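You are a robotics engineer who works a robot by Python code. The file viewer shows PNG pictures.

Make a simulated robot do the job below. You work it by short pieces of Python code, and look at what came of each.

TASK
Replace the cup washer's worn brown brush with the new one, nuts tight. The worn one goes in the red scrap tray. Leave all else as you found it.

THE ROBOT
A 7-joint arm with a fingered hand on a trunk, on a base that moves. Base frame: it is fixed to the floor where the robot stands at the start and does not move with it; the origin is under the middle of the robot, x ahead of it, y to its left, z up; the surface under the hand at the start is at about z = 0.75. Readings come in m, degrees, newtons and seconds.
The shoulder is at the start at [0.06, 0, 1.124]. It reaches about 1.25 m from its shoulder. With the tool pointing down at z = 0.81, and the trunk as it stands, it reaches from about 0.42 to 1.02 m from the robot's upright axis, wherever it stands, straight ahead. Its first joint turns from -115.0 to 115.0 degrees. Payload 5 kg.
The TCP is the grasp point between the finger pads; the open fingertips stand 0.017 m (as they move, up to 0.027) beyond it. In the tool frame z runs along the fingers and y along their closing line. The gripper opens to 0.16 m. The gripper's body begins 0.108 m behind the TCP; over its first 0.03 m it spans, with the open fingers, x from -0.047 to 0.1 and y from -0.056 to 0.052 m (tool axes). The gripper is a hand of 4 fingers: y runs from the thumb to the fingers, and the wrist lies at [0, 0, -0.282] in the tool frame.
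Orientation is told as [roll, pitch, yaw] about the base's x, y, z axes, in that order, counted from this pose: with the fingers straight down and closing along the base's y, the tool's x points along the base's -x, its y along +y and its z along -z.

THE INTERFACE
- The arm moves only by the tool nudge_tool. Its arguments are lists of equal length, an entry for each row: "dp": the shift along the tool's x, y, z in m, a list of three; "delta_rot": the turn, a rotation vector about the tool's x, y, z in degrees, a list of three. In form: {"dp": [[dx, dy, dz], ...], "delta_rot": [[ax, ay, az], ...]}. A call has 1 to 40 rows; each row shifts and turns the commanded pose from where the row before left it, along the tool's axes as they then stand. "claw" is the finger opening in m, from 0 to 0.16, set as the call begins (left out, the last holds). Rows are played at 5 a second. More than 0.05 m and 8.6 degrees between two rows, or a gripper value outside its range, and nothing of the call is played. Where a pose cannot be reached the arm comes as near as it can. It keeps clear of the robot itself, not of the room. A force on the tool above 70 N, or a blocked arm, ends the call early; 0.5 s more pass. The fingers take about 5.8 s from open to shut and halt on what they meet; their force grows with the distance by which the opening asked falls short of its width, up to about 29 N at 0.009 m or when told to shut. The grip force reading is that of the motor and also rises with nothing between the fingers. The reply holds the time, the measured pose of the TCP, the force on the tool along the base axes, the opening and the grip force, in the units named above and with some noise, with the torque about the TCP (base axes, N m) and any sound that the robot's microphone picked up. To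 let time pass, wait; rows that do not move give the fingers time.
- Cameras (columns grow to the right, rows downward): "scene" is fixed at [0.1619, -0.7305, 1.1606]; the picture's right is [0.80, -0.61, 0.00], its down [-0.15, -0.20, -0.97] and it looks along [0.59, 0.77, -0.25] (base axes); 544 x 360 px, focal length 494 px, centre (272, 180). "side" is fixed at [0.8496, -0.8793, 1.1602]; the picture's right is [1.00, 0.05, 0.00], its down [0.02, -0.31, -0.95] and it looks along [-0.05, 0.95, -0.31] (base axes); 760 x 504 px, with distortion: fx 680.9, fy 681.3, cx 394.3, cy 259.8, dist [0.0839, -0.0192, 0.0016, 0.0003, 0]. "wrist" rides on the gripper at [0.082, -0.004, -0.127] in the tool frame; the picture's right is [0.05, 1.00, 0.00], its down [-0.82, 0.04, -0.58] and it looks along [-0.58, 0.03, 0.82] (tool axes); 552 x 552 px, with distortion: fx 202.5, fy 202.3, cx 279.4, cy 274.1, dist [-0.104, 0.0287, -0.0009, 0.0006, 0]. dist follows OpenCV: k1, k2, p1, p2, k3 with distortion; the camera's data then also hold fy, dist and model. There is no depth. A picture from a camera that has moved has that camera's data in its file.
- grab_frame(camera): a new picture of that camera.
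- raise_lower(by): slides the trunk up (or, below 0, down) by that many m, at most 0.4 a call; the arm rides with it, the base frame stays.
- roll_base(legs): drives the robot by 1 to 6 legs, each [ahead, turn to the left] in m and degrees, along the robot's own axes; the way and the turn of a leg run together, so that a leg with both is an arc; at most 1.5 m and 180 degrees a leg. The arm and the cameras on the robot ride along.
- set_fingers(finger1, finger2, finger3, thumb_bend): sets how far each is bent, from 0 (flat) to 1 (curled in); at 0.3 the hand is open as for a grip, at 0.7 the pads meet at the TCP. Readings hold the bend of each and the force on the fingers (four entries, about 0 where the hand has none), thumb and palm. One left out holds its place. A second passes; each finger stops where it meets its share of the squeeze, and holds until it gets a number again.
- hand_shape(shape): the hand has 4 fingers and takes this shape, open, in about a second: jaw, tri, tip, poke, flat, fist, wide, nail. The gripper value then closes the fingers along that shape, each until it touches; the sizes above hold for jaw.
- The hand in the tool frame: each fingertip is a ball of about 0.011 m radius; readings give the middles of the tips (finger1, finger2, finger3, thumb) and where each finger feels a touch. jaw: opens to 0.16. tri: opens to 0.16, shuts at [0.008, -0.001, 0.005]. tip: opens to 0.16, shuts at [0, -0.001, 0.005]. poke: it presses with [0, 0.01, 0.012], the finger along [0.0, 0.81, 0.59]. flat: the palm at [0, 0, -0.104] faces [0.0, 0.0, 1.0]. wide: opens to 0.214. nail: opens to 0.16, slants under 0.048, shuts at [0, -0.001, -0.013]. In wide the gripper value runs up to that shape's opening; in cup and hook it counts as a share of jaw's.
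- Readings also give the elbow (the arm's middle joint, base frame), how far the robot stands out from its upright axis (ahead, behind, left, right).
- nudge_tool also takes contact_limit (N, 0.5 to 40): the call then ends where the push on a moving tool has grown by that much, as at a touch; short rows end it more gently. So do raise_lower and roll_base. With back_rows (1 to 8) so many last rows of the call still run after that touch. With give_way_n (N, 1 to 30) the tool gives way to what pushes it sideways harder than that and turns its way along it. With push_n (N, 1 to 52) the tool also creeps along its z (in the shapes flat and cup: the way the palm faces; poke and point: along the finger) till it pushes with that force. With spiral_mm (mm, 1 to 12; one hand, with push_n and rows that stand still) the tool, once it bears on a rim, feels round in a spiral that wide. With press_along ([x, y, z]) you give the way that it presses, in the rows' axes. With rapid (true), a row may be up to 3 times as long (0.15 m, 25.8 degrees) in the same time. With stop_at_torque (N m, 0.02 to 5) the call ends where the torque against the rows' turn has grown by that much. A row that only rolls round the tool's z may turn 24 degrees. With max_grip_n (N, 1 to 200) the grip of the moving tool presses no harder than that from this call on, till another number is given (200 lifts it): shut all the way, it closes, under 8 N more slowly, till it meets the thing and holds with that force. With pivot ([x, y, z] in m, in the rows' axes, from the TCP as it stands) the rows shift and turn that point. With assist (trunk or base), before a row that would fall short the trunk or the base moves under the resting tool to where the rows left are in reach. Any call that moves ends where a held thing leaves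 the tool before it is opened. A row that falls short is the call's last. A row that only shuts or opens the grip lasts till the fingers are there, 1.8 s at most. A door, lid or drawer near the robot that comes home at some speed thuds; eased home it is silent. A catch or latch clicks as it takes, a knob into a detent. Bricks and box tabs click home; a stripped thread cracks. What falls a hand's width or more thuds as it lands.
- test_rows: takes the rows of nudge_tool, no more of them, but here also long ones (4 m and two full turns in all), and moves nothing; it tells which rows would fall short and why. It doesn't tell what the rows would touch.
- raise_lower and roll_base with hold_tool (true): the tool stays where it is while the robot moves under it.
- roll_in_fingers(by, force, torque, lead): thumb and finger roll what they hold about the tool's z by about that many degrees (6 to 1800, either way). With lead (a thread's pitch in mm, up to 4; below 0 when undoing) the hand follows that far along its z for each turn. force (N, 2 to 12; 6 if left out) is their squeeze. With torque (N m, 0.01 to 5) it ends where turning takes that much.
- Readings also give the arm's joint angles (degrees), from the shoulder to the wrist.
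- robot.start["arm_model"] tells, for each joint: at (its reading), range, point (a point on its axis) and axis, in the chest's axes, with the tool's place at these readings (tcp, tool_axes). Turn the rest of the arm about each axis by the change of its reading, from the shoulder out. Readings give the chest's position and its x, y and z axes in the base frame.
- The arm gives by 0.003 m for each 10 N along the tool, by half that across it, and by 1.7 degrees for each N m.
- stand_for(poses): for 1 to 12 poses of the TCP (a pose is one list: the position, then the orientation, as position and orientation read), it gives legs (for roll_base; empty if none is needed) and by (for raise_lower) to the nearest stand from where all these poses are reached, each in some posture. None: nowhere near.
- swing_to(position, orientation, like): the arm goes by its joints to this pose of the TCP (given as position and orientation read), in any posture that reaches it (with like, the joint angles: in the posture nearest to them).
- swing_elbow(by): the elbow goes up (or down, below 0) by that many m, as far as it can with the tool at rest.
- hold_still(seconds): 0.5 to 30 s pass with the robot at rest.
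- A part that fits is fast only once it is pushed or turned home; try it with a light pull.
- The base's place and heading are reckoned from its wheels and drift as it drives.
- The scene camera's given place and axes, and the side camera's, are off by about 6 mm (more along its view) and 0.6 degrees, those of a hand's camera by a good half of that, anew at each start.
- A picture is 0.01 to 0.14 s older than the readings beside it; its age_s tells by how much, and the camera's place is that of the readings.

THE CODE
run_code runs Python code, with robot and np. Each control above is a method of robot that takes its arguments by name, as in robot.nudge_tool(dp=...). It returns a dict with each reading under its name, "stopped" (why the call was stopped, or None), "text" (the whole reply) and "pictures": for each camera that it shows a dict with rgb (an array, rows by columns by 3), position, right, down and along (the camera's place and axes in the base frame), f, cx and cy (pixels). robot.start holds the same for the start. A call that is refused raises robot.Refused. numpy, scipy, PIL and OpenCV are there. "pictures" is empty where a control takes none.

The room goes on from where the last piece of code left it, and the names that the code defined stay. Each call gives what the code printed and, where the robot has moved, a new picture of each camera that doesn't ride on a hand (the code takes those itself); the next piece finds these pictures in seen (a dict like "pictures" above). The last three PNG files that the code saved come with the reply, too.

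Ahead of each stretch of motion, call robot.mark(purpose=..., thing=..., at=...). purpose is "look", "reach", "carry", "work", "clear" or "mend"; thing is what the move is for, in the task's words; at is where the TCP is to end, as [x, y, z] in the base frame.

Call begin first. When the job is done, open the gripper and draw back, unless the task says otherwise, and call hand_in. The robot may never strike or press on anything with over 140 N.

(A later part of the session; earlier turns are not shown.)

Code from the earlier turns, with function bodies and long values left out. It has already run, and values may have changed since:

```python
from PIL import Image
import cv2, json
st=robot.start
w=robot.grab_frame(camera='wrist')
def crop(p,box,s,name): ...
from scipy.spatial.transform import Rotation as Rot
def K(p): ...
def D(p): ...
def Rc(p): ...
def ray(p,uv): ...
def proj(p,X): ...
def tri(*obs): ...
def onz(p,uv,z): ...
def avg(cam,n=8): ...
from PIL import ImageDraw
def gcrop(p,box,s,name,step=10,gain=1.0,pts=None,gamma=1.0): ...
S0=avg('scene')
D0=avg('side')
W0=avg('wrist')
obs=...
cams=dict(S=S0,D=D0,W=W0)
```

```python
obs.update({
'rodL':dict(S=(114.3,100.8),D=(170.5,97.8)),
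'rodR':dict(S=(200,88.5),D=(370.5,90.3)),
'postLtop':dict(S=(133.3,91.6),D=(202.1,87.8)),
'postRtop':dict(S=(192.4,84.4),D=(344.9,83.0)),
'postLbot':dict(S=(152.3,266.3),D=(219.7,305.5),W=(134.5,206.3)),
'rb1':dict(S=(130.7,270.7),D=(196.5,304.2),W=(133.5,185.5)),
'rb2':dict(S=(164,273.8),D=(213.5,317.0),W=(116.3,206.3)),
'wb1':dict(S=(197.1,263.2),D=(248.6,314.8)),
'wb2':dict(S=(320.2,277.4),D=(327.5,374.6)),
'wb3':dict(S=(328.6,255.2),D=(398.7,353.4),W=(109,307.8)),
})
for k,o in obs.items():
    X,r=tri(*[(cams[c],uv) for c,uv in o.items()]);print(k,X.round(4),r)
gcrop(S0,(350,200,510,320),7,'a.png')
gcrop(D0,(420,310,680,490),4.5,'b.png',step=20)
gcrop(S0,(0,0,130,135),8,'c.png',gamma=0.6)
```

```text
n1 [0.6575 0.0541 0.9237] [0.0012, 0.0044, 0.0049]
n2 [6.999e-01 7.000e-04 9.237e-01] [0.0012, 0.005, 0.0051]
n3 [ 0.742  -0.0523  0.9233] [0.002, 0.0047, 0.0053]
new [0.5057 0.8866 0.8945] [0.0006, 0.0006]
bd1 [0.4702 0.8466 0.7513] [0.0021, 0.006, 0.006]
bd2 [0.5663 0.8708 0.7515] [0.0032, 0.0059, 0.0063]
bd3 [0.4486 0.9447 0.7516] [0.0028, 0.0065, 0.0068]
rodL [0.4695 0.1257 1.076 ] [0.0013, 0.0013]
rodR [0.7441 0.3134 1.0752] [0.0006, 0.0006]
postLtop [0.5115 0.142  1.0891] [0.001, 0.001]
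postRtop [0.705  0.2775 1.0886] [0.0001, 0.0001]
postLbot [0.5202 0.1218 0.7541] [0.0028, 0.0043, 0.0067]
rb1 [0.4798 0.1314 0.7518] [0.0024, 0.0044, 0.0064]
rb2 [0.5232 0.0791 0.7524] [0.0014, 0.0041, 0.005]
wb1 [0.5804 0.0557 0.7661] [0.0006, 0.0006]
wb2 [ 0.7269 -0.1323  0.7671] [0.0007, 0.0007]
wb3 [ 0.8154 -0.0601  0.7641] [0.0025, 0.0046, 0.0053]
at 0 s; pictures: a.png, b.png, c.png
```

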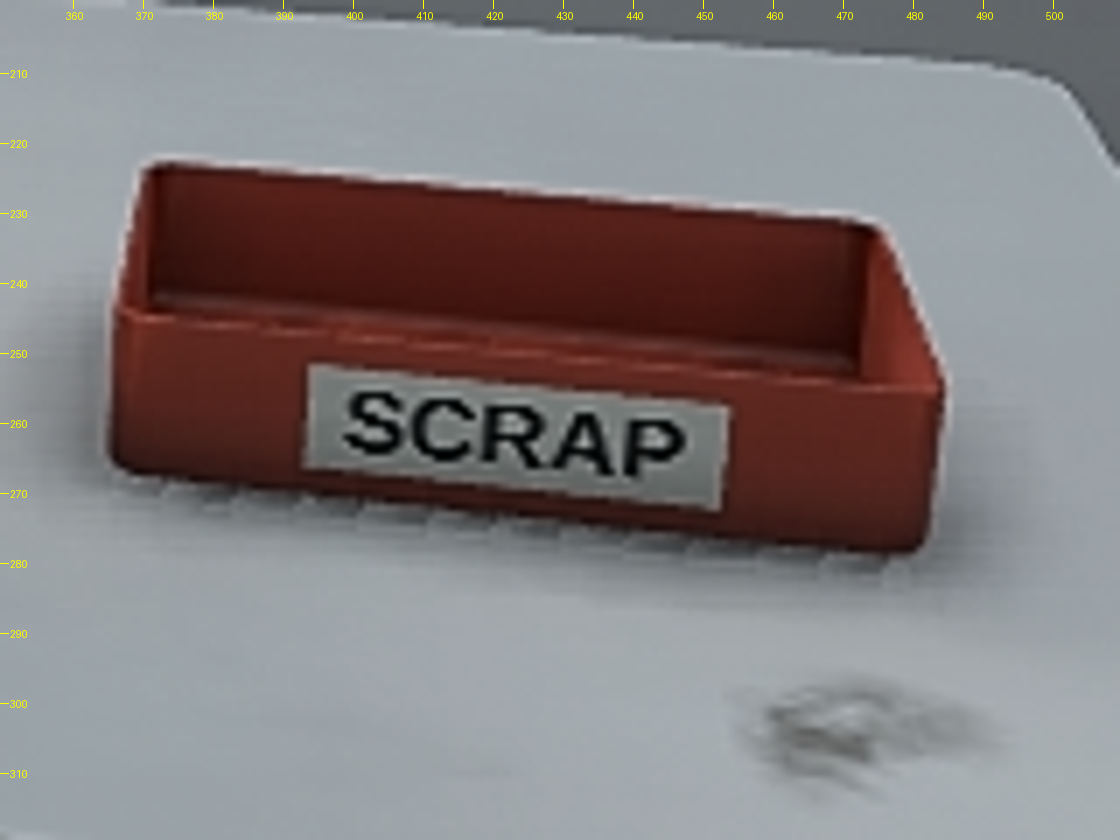

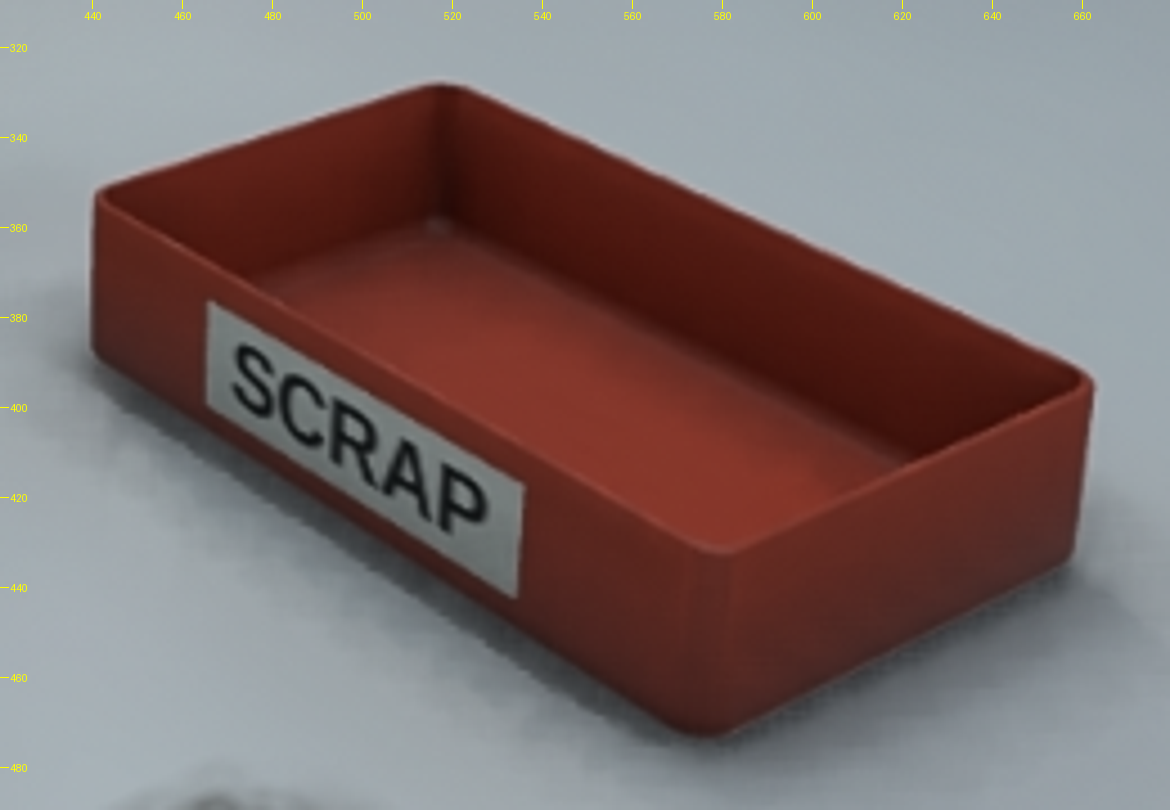

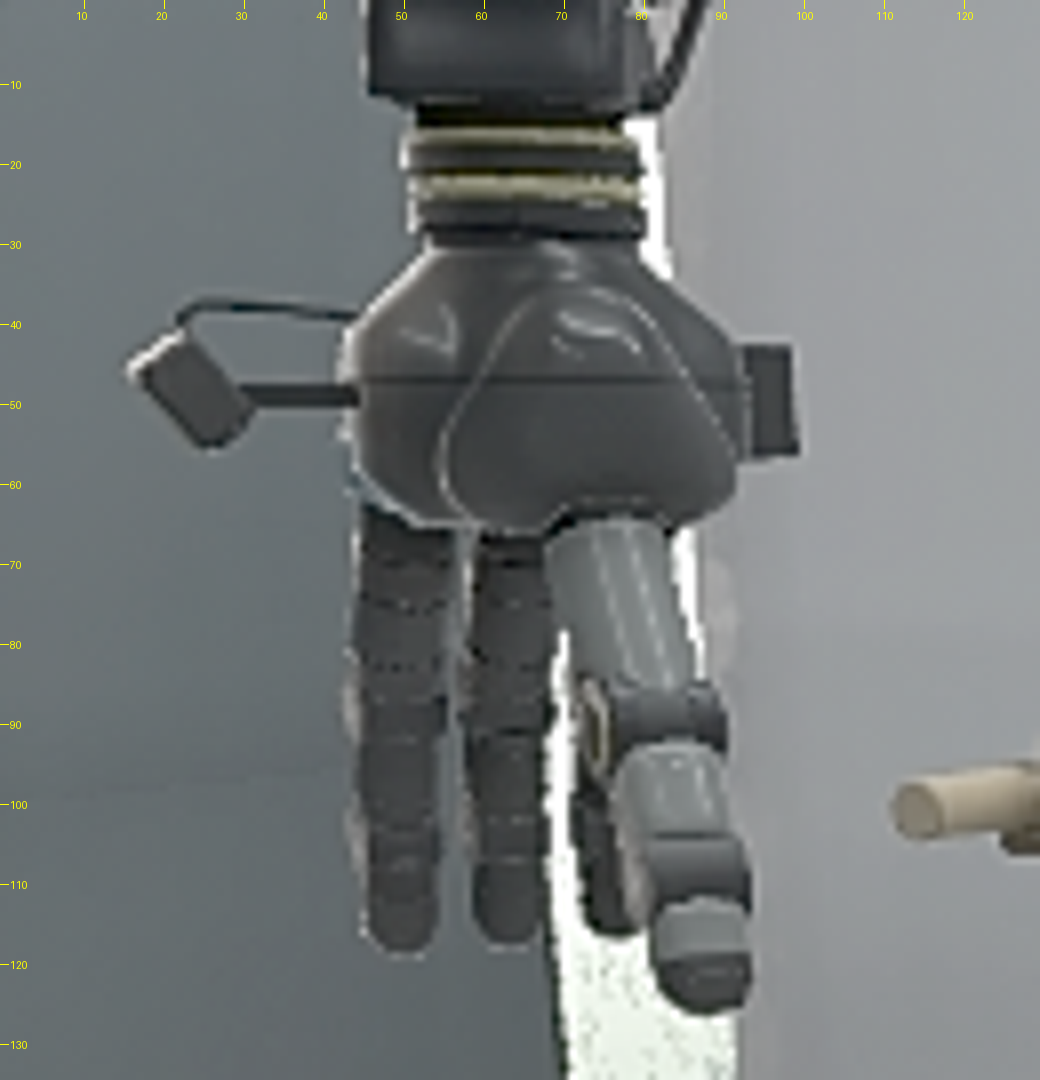

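```python
np.set_printoptions(precision=4,suppress=True)
obs.update({
'lab1':dict(S=(393.5,251.4),D=(465.7,376.2)),
'lab2':dict(S=(454.0,257.6),D=(536.2,417.2)),
'lab3':dict(S=(452.5,272.6),D=(534.4,442.6)),
'lab4':dict(S=(392.7,266.1),D=(465.3,399.8)),
})
tr={'t1':dict(S=(365.5,244),D=(439,352.5)),'t2':dict(S=(370.5,222.3),D=(518,326.5)),'t3':dict(S=(475,231),D=(664,394)),'t4':dict(S=(485,255.5),D=(579,434))}
for k,o in list(tr.items())+[(k,obs[k]) for k in('lab1','lab2','lab3','lab4')]:
    X,r=tri(*[(cams[c],uv) for c,uv in o.items()]);print(k,X.round(4),r)
print('edge S',[onz(S0,uv,0.742) for uv in [(0,273),(100,285.5),(540,337)]])
print('edge D',[onz(D0,uv,0.742) for uv in [(60,214),(160,314),(345,503),(311,183),(759,333)]])
print('edge W',[onz(W0,uv,0.742) for uv in [(236,0),(113,160),(0,310)]])
print('leg foot',onz(D0,(127,478),0))
print('base outline W',[onz(W0,uv,0.25) for uv in [(48,0),(90,55),(125,85),(165,90)]])
poses=[[0.70,0.0,0.87,0,0,-51.5],[0.70,0.0,1.08,0,0,-51.5],[0.93,-0.22,0.86,0,0,-51.5],[0.507,0.91,0.86,0,0,0],[0.507,0.91,1.05,0,0,0],[0.6,0.2,1.27,0,0,-30]]
print(robot.stand_for(poses=poses))
gcrop(D0,(0,100,400,504),2.8,'a.png',step=20,gamma=0.6)
gcrop(S0,(0,250,544,360),2.4,'b.png',step=20,gamma=0.6)
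gcrop(W0,(0,0,300,200),4,'c.png',step=20,gamma=0.6)
```

```text
t1 [ 0.863  -0.1155  0.7924] [0.0004, 0.0004]
t2 [ 0.9683 -0.0341  0.7933] [0.0013, 0.0013]
t3 [ 1.1014 -0.2062  0.794 ] [0.0016, 0.0016]
t4 [ 0.996  -0.2899  0.7937] [0.0011, 0.0011]
lab1 [ 0.8937 -0.1604  0.7843] [0.0007, 0.0007]
lab2 [ 0.9619 -0.248   0.7846] [0.0017, 0.0017]
lab3 [ 0.9617 -0.2479  0.7542] [0.0021, 0.0021]
lab4 [ 0.8941 -0.1604  0.7534] [0.0009, 0.0009]
edge S [array([0.2782, 0.2976, 0.742 ]), array([0.4154, 0.1261, 0.742 ]), array([ 0.8876, -0.4478,  0.742 ])]
edge D [array([-0.0585,  0.7248,  0.742 ]), array([0.4241, 0.1085, 0.742 ]), array([ 0.7735, -0.3364,  0.742 ]), array([0.4865, 1.1433, 0.742 ]), array([1.3334, 0.0886, 0.742 ])]
edge W [array([0.2453, 0.3484, 0.742 ]), array([0.4421, 0.0995, 0.742 ]), array([ 0.8798, -0.4546,  0.742 ])]
leg foot [0.0269 0.7098 0.    ]
base outline W [array([ 0.1208, -0.2597,  0.25  ]), array([ 0.1982, -0.2148,  0.25  ]), array([ 0.2579, -0.1344,  0.25  ]), array([0.266 , 0.0034, 0.25  ])]
{'stopped': None, 'text': 'legs: [[0.0, 33.7], [0.2704, 0.0], [0.0, -33.7]]\nby: 0.0', 'legs': [[0.0, 33.7], [0.2704, 0.0], [0.0, -33.7]], 'by': 0.0, 'pictures': {}}
at 0 s; pictures: scene, side, a.png, b.png, c.png
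```

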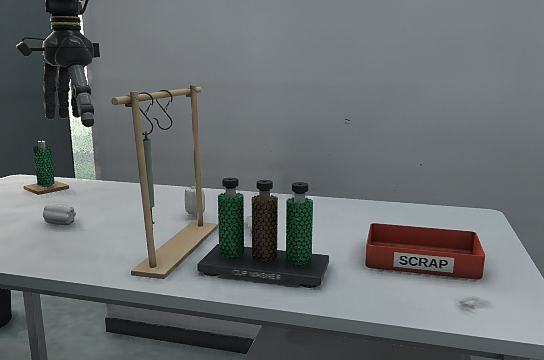

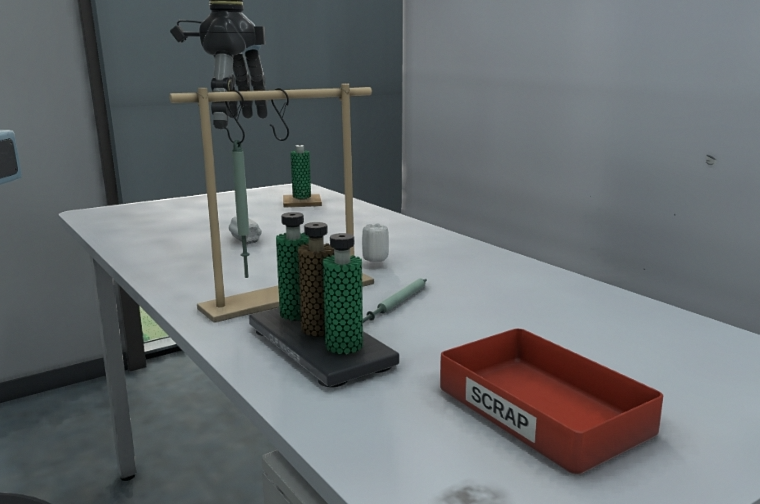

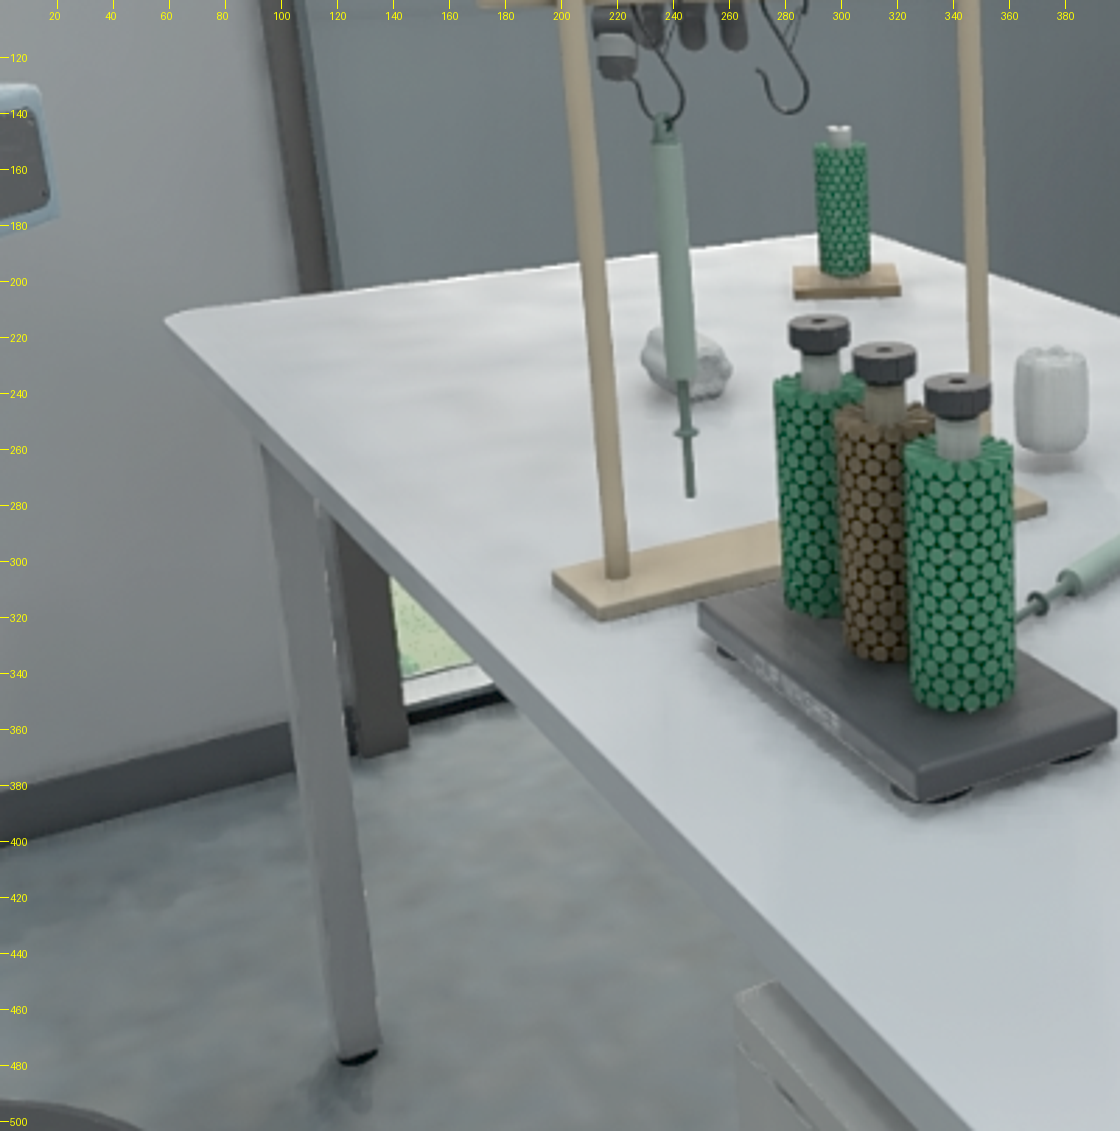

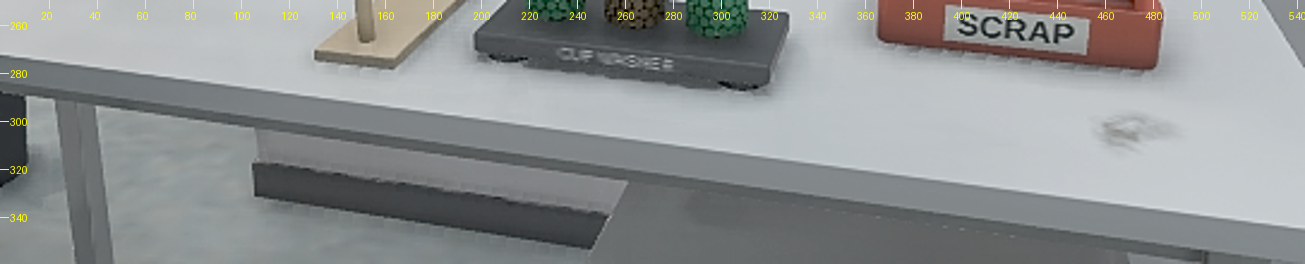

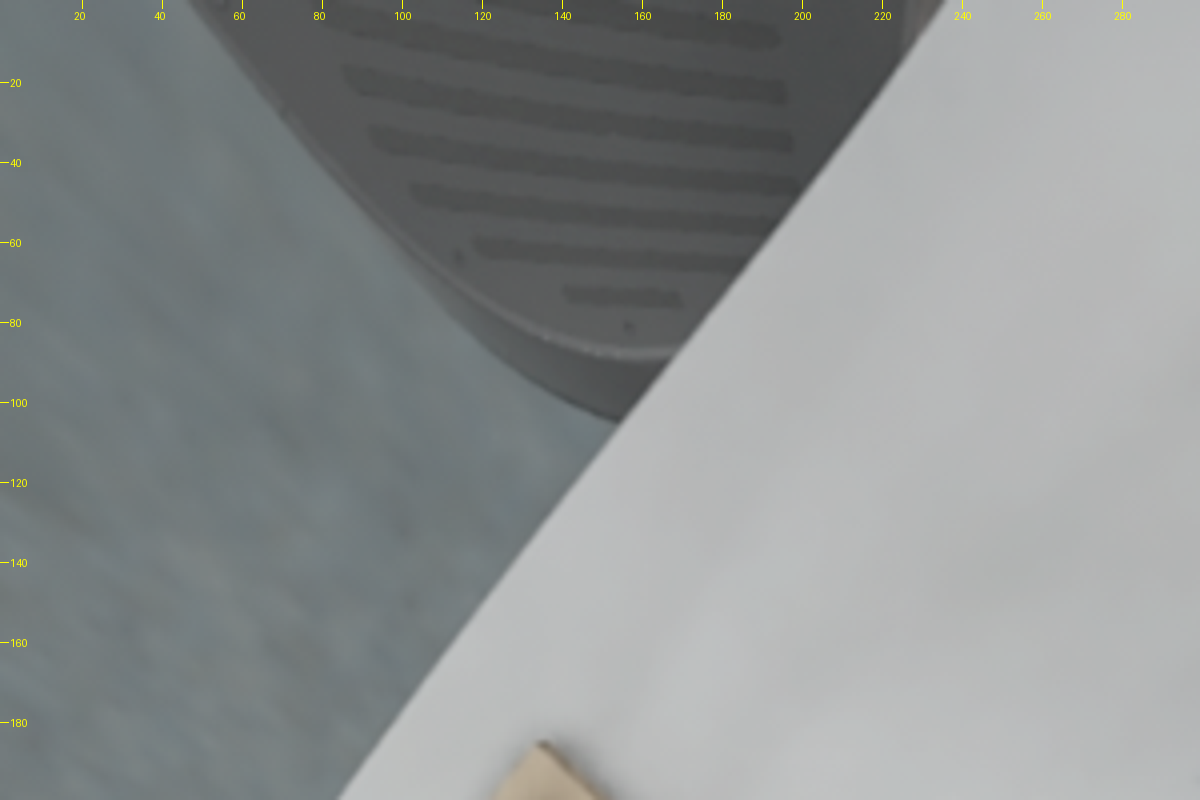

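```python
for z in (0.55,0.6,0.65):
    print(z,'D',onz(D0,(262,456),z),onz(D0,(277,450),z),'S',onz(S0,(260,323),z),onz(S0,(246,352),z))
o,d=ray(D0,(21,177)); print('chest corner',[o+d*(y-o[1])/d[1] for y in(-0.1,0,0.1)])
R0=np.diag([-1.,1,-1])
def RofO(o): return Rot.from_euler('xyz',o,degrees=True).as_matrix()@R0
def OofR(R): return Rot.from_matrix(R@R0).as_euler('xyz',degrees=True)
last=dict(st)
def upd(r,show=True):
    global last
    if 'position' in r: last=r
    if show: print(r['text'])
    return r
def brief(r):
    upd(r,False)
    print({k:r.get(k) for k in('stopped','time','position','orientation','force','torque','width','gripper_force','finger forces','joint angles')})
    for l in r['text'].split('\n'):
        if l.split(':')[0] not in('time','position','orientation','force','torque','width','gripper_force','shape','bend','finger forces','joint angles','elbow','trunk travel left (down, up)','robot x, y, heading','stands out','chest position','chest axes'): print('  |',l)
    return r
from scipy.spatial.transform import Slerp
from scipy.ndimage import gaussian_filter1d
def plan(wps,p0=None,o0=None,v=0.04,w=7.0,blend=0.03,acc=0.012):
    """wps: list of (pos, orientation). rounded polyline with eased speed -> list of (p,R)"""
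    p0=np.array(last['position'] if p0 is None else p0,float); o0=last['orientation'] if o0 is None else o0
    P=np.array([p0]+[np.array(a,float) for a,b in wps]); Rs=Rot.from_matrix([RofO(o0)]+[RofO(b) for a,b in wps])
    L=[max(np.linalg.norm(P[i+1]-P[i]),np.degrees((Rs[i].inv()*Rs[i+1]).magnitude())/w*v,1e-5) for i in range(len(P)-1)]
    s=np.r_[0,np.cumsum(L)]; n=max(int(s[-1]/0.0005),20); t=np.linspace(0,s[-1],n)
    Q=np.stack([np.interp(t,s,P[:,k]) for k in range(3)],1)
    if len(P)>2 and blend>0:
        sg=blend/(t[1]-t[0]); m=min(int(4*sg),n-1)
        E=np.vstack([2*Q[0]-Q[m:0:-1],Q,2*Q[-1]-Q[-2:-m-2:-1]]); Q=gaussian_filter1d(E,sg,axis=0,truncate=m/sg)[m:m+n]
    N=1
    while True:
        st_=np.minimum(np.minimum(np.arange(1,N+1),np.arange(N,0,-1))*acc,v)
        if st_.sum()>=s[-1]: break
        N+=1
    u=np.minimum(np.cumsum(st_)*s[-1]/st_.sum(),s[-1])
    sl=Slerp(s,Rs)
    return [(p0,RofO(o0))]+[(np.array([np.interp(x,t,Q[:,k]) for k in range(3)]),sl(x).as_matrix()) for x in u]
def rows(path):
    dp=[];dr=[]
    for (p,R),(q,S) in zip(path[:-1],path[1:]):
        dp.append((R.T@(q-p)).tolist()); dr.append(Rot.from_matrix(R.T@S).as_rotvec(degrees=True).tolist())
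    return dict(dp=dp,delta_rot=dr)
def go(wps,v=0.04,w=7.0,blend=0.03,acc=0.012,p0=None,o0=None,**kw):
    rw=rows(plan(wps,p0,o0,v,w,blend,acc)); assert len(rw['dp'])<=40,len(rw['dp'])
    return brief(robot.nudge_tool(**rw,**kw))
def still(n=2,**kw): return brief(robot.nudge_tool(dp=[[0,0,0]]*n,delta_rot=[[0,0,0]]*n,**kw))
print(w.keys())
```

```text
0.55 D [0.5982 0.0161 0.55  ] [0.6176 0.0327 0.55  ] S [0.7629 0.1039 0.55  ] [0.6722 0.029  0.55  ]
0.6 D [ 0.6188 -0.0572  0.6   ] [ 0.6366 -0.042   0.6   ] S [0.7136 0.0355 0.6   ] [ 0.6304 -0.0332  0.6   ]
0.65 D [ 0.6394 -0.1306  0.65  ] [ 0.6556 -0.1168  0.65  ] S [ 0.6644 -0.0328  0.65  ] [ 0.5887 -0.0954  0.65  ]
chest corner [array([ 0.3701, -0.1   ,  1.0008]), array([0.3086, 0.    , 0.9804]), array([0.2471, 0.1   , 0.9599])]
dict_keys(['stopped', 'text', 'taken', 'pictures'])
at 0 s; pictures: none, as the robot has not moved
```

```python
am=st['arm_model']
def fk(q):
    pts=[np.array(p,float) for p in am['point']]; ax=[np.array(a,float) for a in am['axis']]
    tcp=np.array(am['tcp'],float); T=np.array(am['tool_axes'],float).T
    for i in range(7):
        Rm=Rot.from_rotvec(ax[i]/np.linalg.norm(ax[i])*np.radians(q[i]-am['at'][i])).as_matrix()
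        for j in range(i+1,7): pts[j]=pts[i]+Rm@(pts[j]-pts[i]); ax[j]=Rm@ax[j]
        tcp=pts[i]+Rm@(tcp-pts[i]); T=Rm@T
    return tcp,T,pts
for q4 in (2,10,20,30,40,50,120,140):
    q=list(am['at']);q[3]=q4;t,T,p=fk(q);print(q4,np.linalg.norm(p[5]-p[1]))
print(onz(D0,(14,130),1.024),onz(D0,(14,130),1.04))
for L,a in[(0.12,40),(0.13,35),(0.13,45),(0.15,40)]:
    A=np.radians(a);c=np.array([np.sin(A),1-np.cos(A)])*L/A;sh=c+0.06*np.array([np.cos(A),np.sin(A)])
    print(L,a,c,[round(np.linalg.norm(sh-np.array(t)),3) for t in[(0.507,0.91),(0.98,-0.16),(0.7,0)]],'edge',0.409-c@[.785,.62],'rod',np.linalg.norm(c-[0.47,0.126]))
```

```text
2 0.9613464488038054
10 0.9638707696303068
20 0.9604337358318038
30 0.9496989199023207
40 0.9317484235887279
50 0.9067195779308481
120 0.5558519862267514
140 0.4111530222126923
[0.231 0.13  1.024] [0.3037 0.0114 1.04  ]
0.12 40 [0.1105 0.0402] [np.float64(0.902), np.float64(0.857), np.float64(0.549)] edge 0.29733498582668383 rod 0.3696062746961498
0.13 35 [0.1221 0.0385] [np.float64(0.902), np.float64(0.842), np.float64(0.534)] edge 0.28931759545591856 rod 0.35877249436183933
0.13 45 [0.117  0.0485] [np.float64(0.89), np.float64(0.858), np.float64(0.548)] edge 0.28706510771277594 rod 0.3613714398474368
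0.15 40 [0.1381 0.0503] [np.float64(0.882), np.float64(0.834), np.float64(0.524)] edge 0.2694187322833548 rod 0.34042204841864815
at 0 s; pictures: none, as the robot has not moved
```

```python
robot.mark(purpose='reach',thing="nut of the worn brown brush",at=[0.70,0.0,0.922])
r=upd(robot.roll_base(legs=[[0.13,45]],hold_tool=True))
W1=avg('wrist',4)
gcrop(W1,(0,0,552,552),2,'a.png',step=20)
```

```text
time: 7.0
position: [0.4879, 0.4134, 1.0307]
orientation: [0.0, 0.1, -0.9]
force: [0.0, -0.1, -0.5]
torque: [-0.02, -0.02, -0.03]
width: 0.16
gripper_force: 0.1
shape: jaw
bend: [0.3, 0.3, 0.3, 0.3]
finger forces: [0.0, 0.1, 0.1, 0.0, 0.0, 0.0]
fingertips: [[0.03, 0.09, 0.0057], [0.0001, 0.0904, 0.0066], [-0.03, 0.0899, 0.0066], [-0.0008, -0.0923, 0.0034]]
joint angles: [14.8, 7.8, 16.3, 128.3, -3.0, 44.3, -41.6]
elbow: [0.2544, 0.1532, 1.6153]
trunk travel left (down, up): [-0.479, 0.511]
robot x, y, heading: [0.1194, 0.0487, 44.3]
stands out: [0.621, 0.31, 0.35, 0.35]
chest position: [0.119, 0.0481, 1.1244]
chest axes: [[0.7168, 0.6973, 0.0002], [-0.6973, 0.7168, 0.0], [-0.0001, -0.0001, 1.0]]
at 7 s; pictures: scene, side, a.png
```

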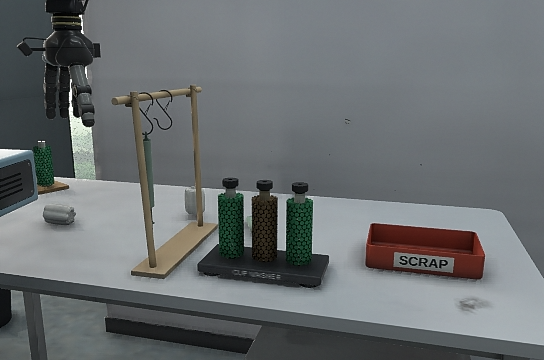

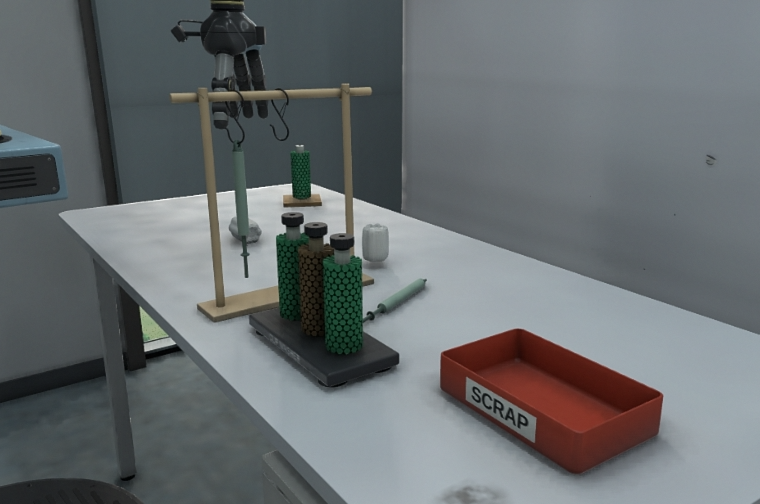

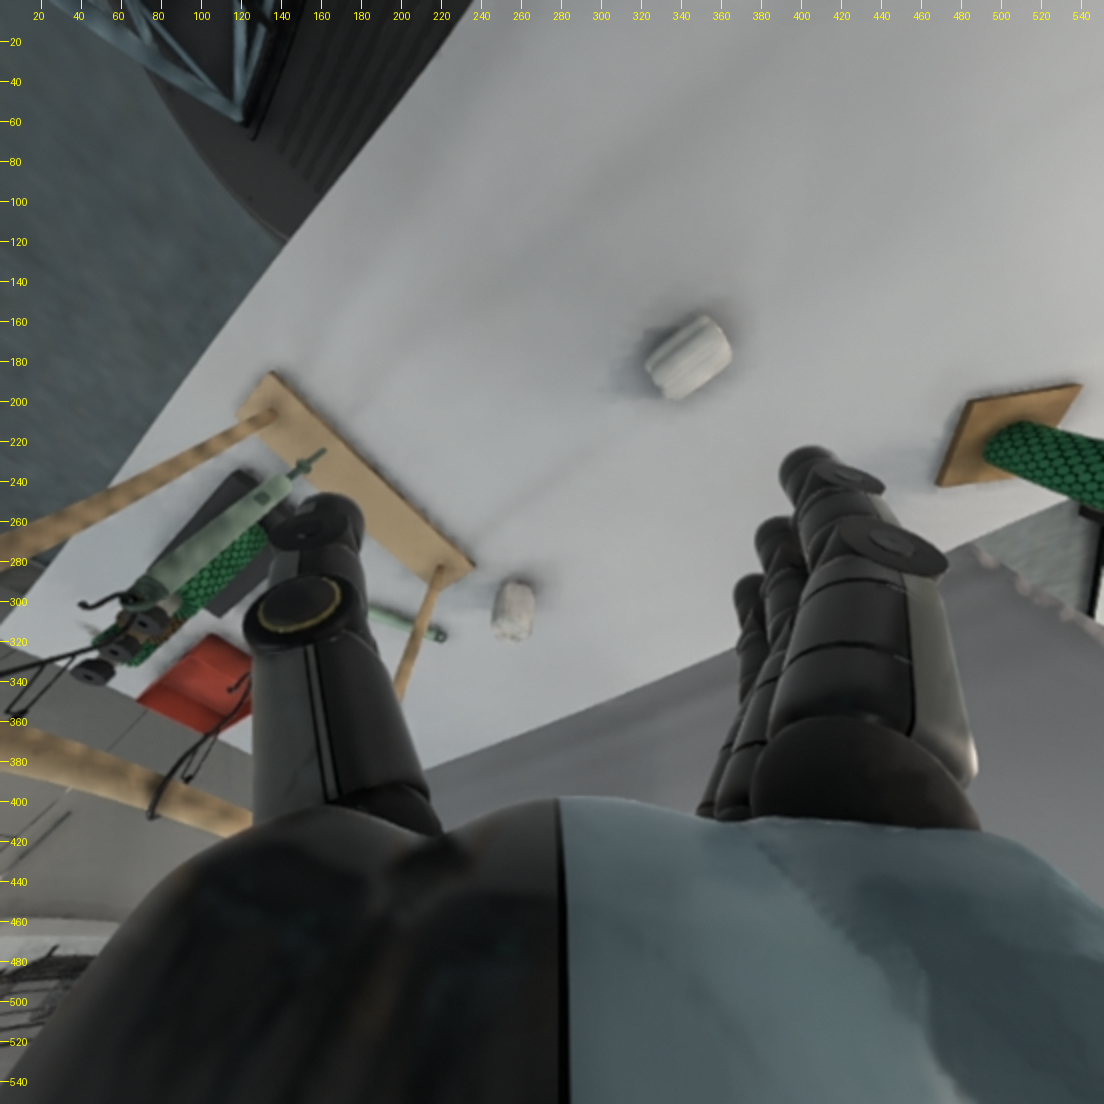

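```python
YAW=-52.5; OV=[0,0,YAW]
wps=[([0.52,0.37,1.155],[0,0,-10]),([0.685,0.04,1.155],[0,0,-48]),([0.701,-0.007,1.02],OV)]
pa=plan(wps)
for p,R in pa: print(p,round((p[:2]-[0.47,0.12])@[.564,-.826],3))
t=robot.test_rows(**rows(pa));print(t['text'])
```

```text
[0.4879 0.4134 1.0307] -0.232
[0.4907 0.4096 1.0414] -0.228
[0.4962 0.4021 1.0629] -0.218
[0.5046 0.3908 1.095 ] -0.204
[0.5145 0.3766 1.1281] -0.187
[0.5272 0.3547 1.1489] -0.162
[0.5433 0.3232 1.1545] -0.127
[0.5607 0.2886 1.155 ] -0.088
[0.5782 0.2537 1.155 ] -0.049
[0.5956 0.2187 1.155 ] -0.011
[0.6131 0.1838 1.155 ] 0.028
[0.6306 0.1489 1.155 ] 0.067
[0.648 0.114 1.155] 0.105
[0.6652 0.0796 1.1541] 0.143
[0.6797 0.0497 1.1458] 0.176
[0.6882 0.0298 1.1209] 0.198
[0.6932 0.016  1.0859] 0.212
[0.6971 0.0045 1.053 ] 0.223
[ 0.6997 -0.0032  1.031 ] 0.231
[ 0.701 -0.007  1.02 ] 0.235
every row is in reach
fingertips at the last pose, as now bent (base frame): [[0.755, 0.073, 1.014], [0.774, 0.049, 1.014], [0.792, 0.025, 1.014], [0.629, -0.062, 1.016]]
at 7 s; pictures: scene, side
```

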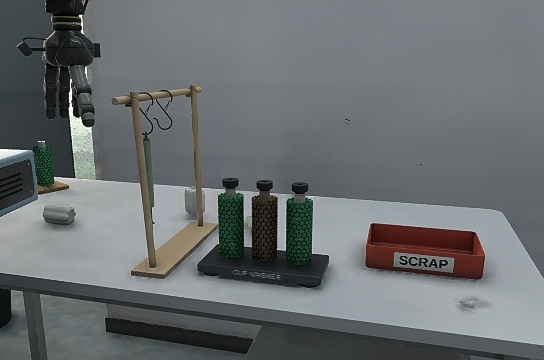

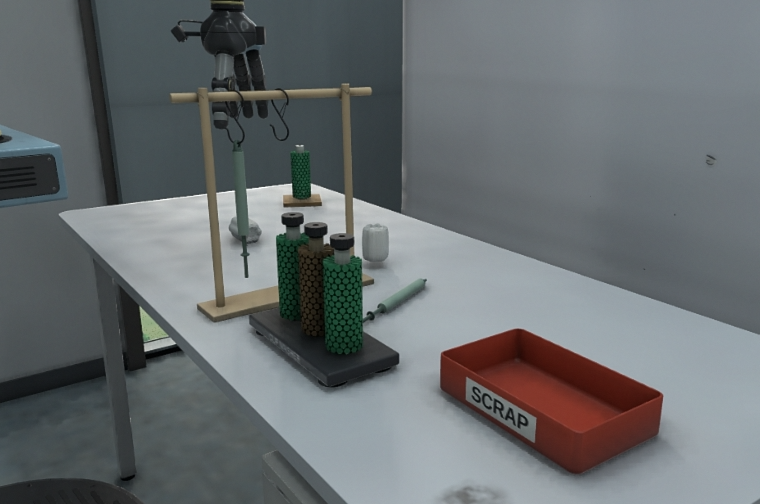

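```python
robot.mark(purpose='reach',thing="nut of the worn brown brush",at=[0.701,-0.007,0.922])
brief(robot.hand_shape(shape='tip'))
wps[-1]=([0.701,-0.007,0.98],OV)
go(wps,claw=0.055)
print(last['text'])
W2=avg('wrist');S2=avg('scene');D2=avg('side');L2=last
gcrop(W2,(0,0,552,552),2,'a.png',step=20)
gcrop(S2,(200,50,340,230),6,'b.png',gamma=0.7)
gcrop(D2,(230,60,430,280),5,'c.png',gamma=0.7)
```

```text
{'stopped': None, 'time': 7.9, 'position': [0.4882, 0.4134, 1.0306], 'orientation': [0.0, 0.1, -0.9], 'force': [-0.8, 0.0, 0.1], 'torque': [-0.01, -0.01, -0.03], 'width': 0.16, 'gripper_force': 0.1, 'finger forces': [0.0, 0.1, 0.0, 0.1, 0.0, 0.0], 'joint angles': [14.8, 7.8, 16.3, 128.3, -3.0, 44.3, -41.5]}
  | fingertips: [[0.0304, 0.1226, -0.0125], [0.0001, 0.0904, 0.0066], [-0.0305, 0.1237, -0.0132], [0.0, -0.0928, 0.0043]]
{'stopped': None, 'time': 12.5, 'position': [0.7021, -0.0072, 0.9804], 'orientation': [0.1, 0.4, -52.5], 'force': [-0.3, 0.1, 0.2], 'torque': [0.0, -0.01, 0.0], 'width': 0.0552, 'gripper_force': 0.0, 'finger forces': [0.0, 0.1, 0.1, 0.0, 0.0, 0.1], 'joint angles': [45.5, 20.3, -10.5, 118.4, 5.8, 41.9, -53.0]}
  | fingertips: [[0.0302, 0.1237, -0.0138], [0.0002, 0.0371, 0.0062], [-0.0302, 0.1238, -0.0146], [0.0005, -0.0397, 0.004]]
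  | joints allow a turn about the tool's z of: [280.0, -160.0]
time: 12.5
position: [0.7021, -0.0072, 0.9804]
orientation: [0.1, 0.4, -52.5]
force: [-0.3, 0.1, 0.2]
torque: [0.0, -0.01, 0.0]
width: 0.0552
gripper_force: 0.0
shape: tip
bend: [0.01, 0.56, 0.01, 0.56]
finger forces: [0.0, 0.1, 0.1, 0.0, 0.0, 0.1]
fingertips: [[0.0302, 0.1237, -0.0138], [0.0002, 0.0371, 0.0062], [-0.0302, 0.1238, -0.0146], [0.0005, -0.0397, 0.004]]
joint angles: [45.5, 20.3, -10.5, 118.4, 5.8, 41.9, -53.0]
elbow: [0.3735, 0.0789, 1.575]
joints allow a turn about the tool's z of: [280.0, -160.0]
trunk travel left (down, up): [-0.479, 0.511]
robot x, y, heading: [0.1193, 0.0486, 44.3]
stands out: [0.523, 0.31, 0.35, 0.516]
chest position: [0.1194, 0.048, 1.124]
chest axes: [[0.7172, 0.6969, 0.0], [-0.6969, 0.7172, 0.0003], [0.0002, -0.0002, 1.0]]
at 12 s; pictures: scene, side, a.png, b.png, c.png
```

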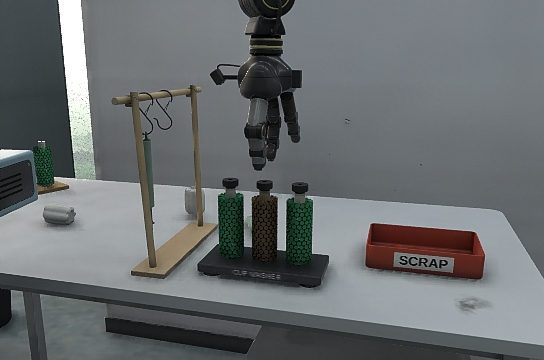

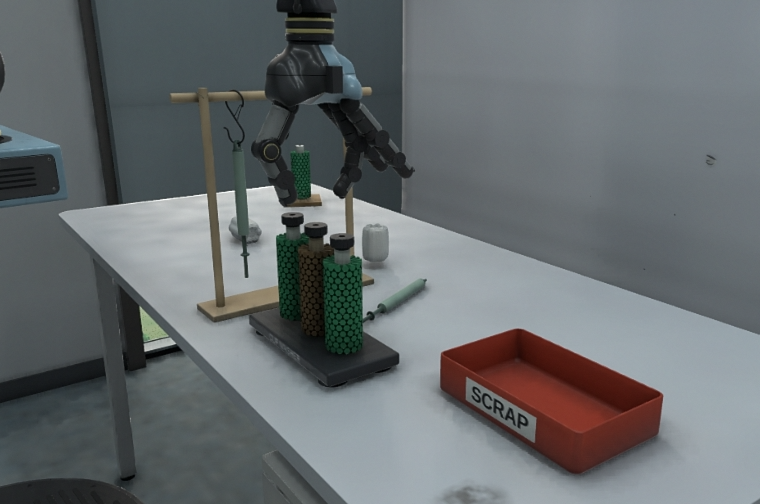

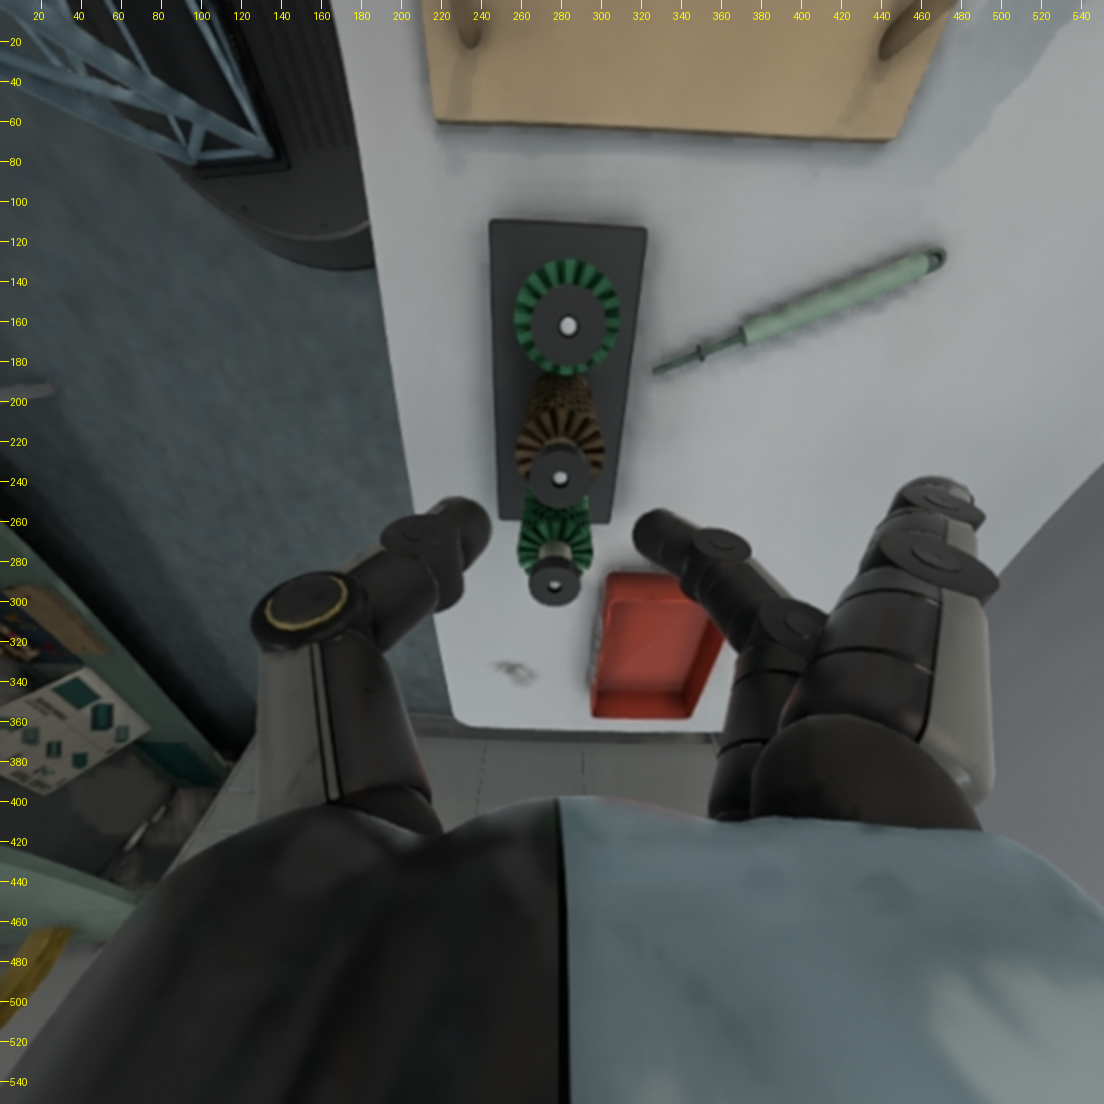

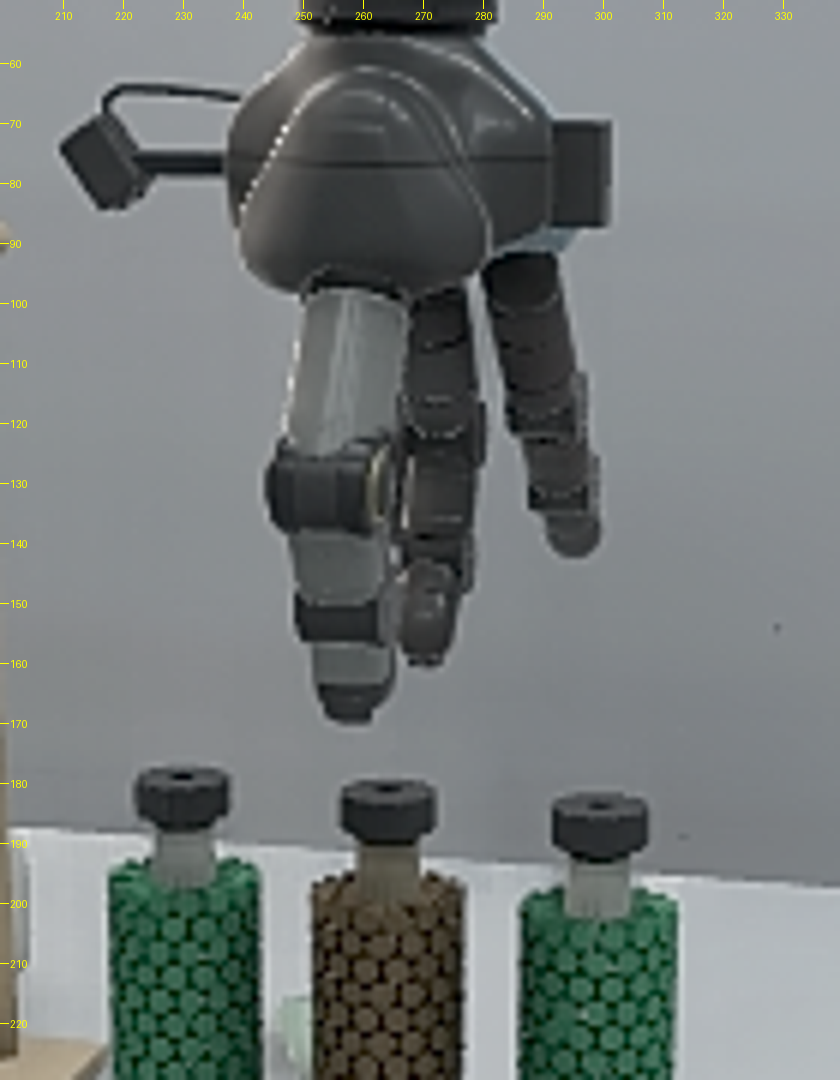

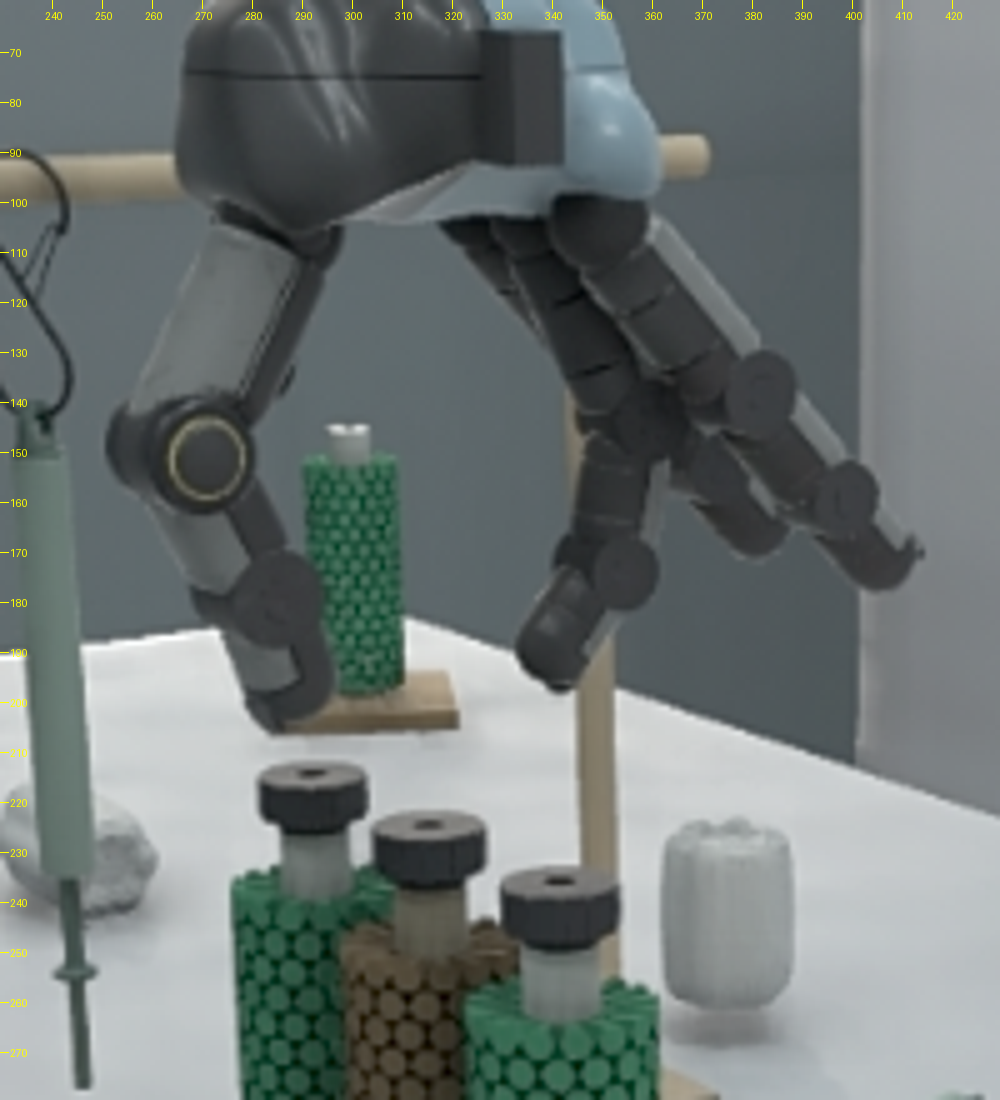

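```python
def tips(r):
    return np.array(r['position'])+np.array(r['fingertips'])@RofO(r['orientation']).T
T2=tips(L2)
print(T2, proj(W2,T2),proj(S2,T2),proj(D2,T2))
gcrop(W2,(250,135,315,310),7,'a.png',gamma=0.6,step=5)
gcrop(W2,(205,215,355,310),8,'b.png',gamma=0.6,pts=proj(W2,T2))
gcrop(D2,(265,150,420,255),8,'c.png',gamma=0.6,pts=proj(D2,T2))
```

```text
[[ 0.7819  0.092   0.9946]
 [ 0.7314  0.0156  0.9743]
 [ 0.8187  0.0441  0.995 ]
 [ 0.6703 -0.0309  0.9763]] [[466.1731 248.4347]
 [327.4803 264.0245]
 [426.0719 312.8537]
 [227.9952 260.933 ]] [[269.3813 133.0351]
 [272.3325 151.0449]
 [297.5254 134.0682]
 [260.9411 157.9948]] [[383.9245 159.6285]
 [342.4666 184.1047]
 [408.4732 165.5566]
 [290.1618 189.3092]]
at 12 s; pictures: a.png, b.png, c.png
```

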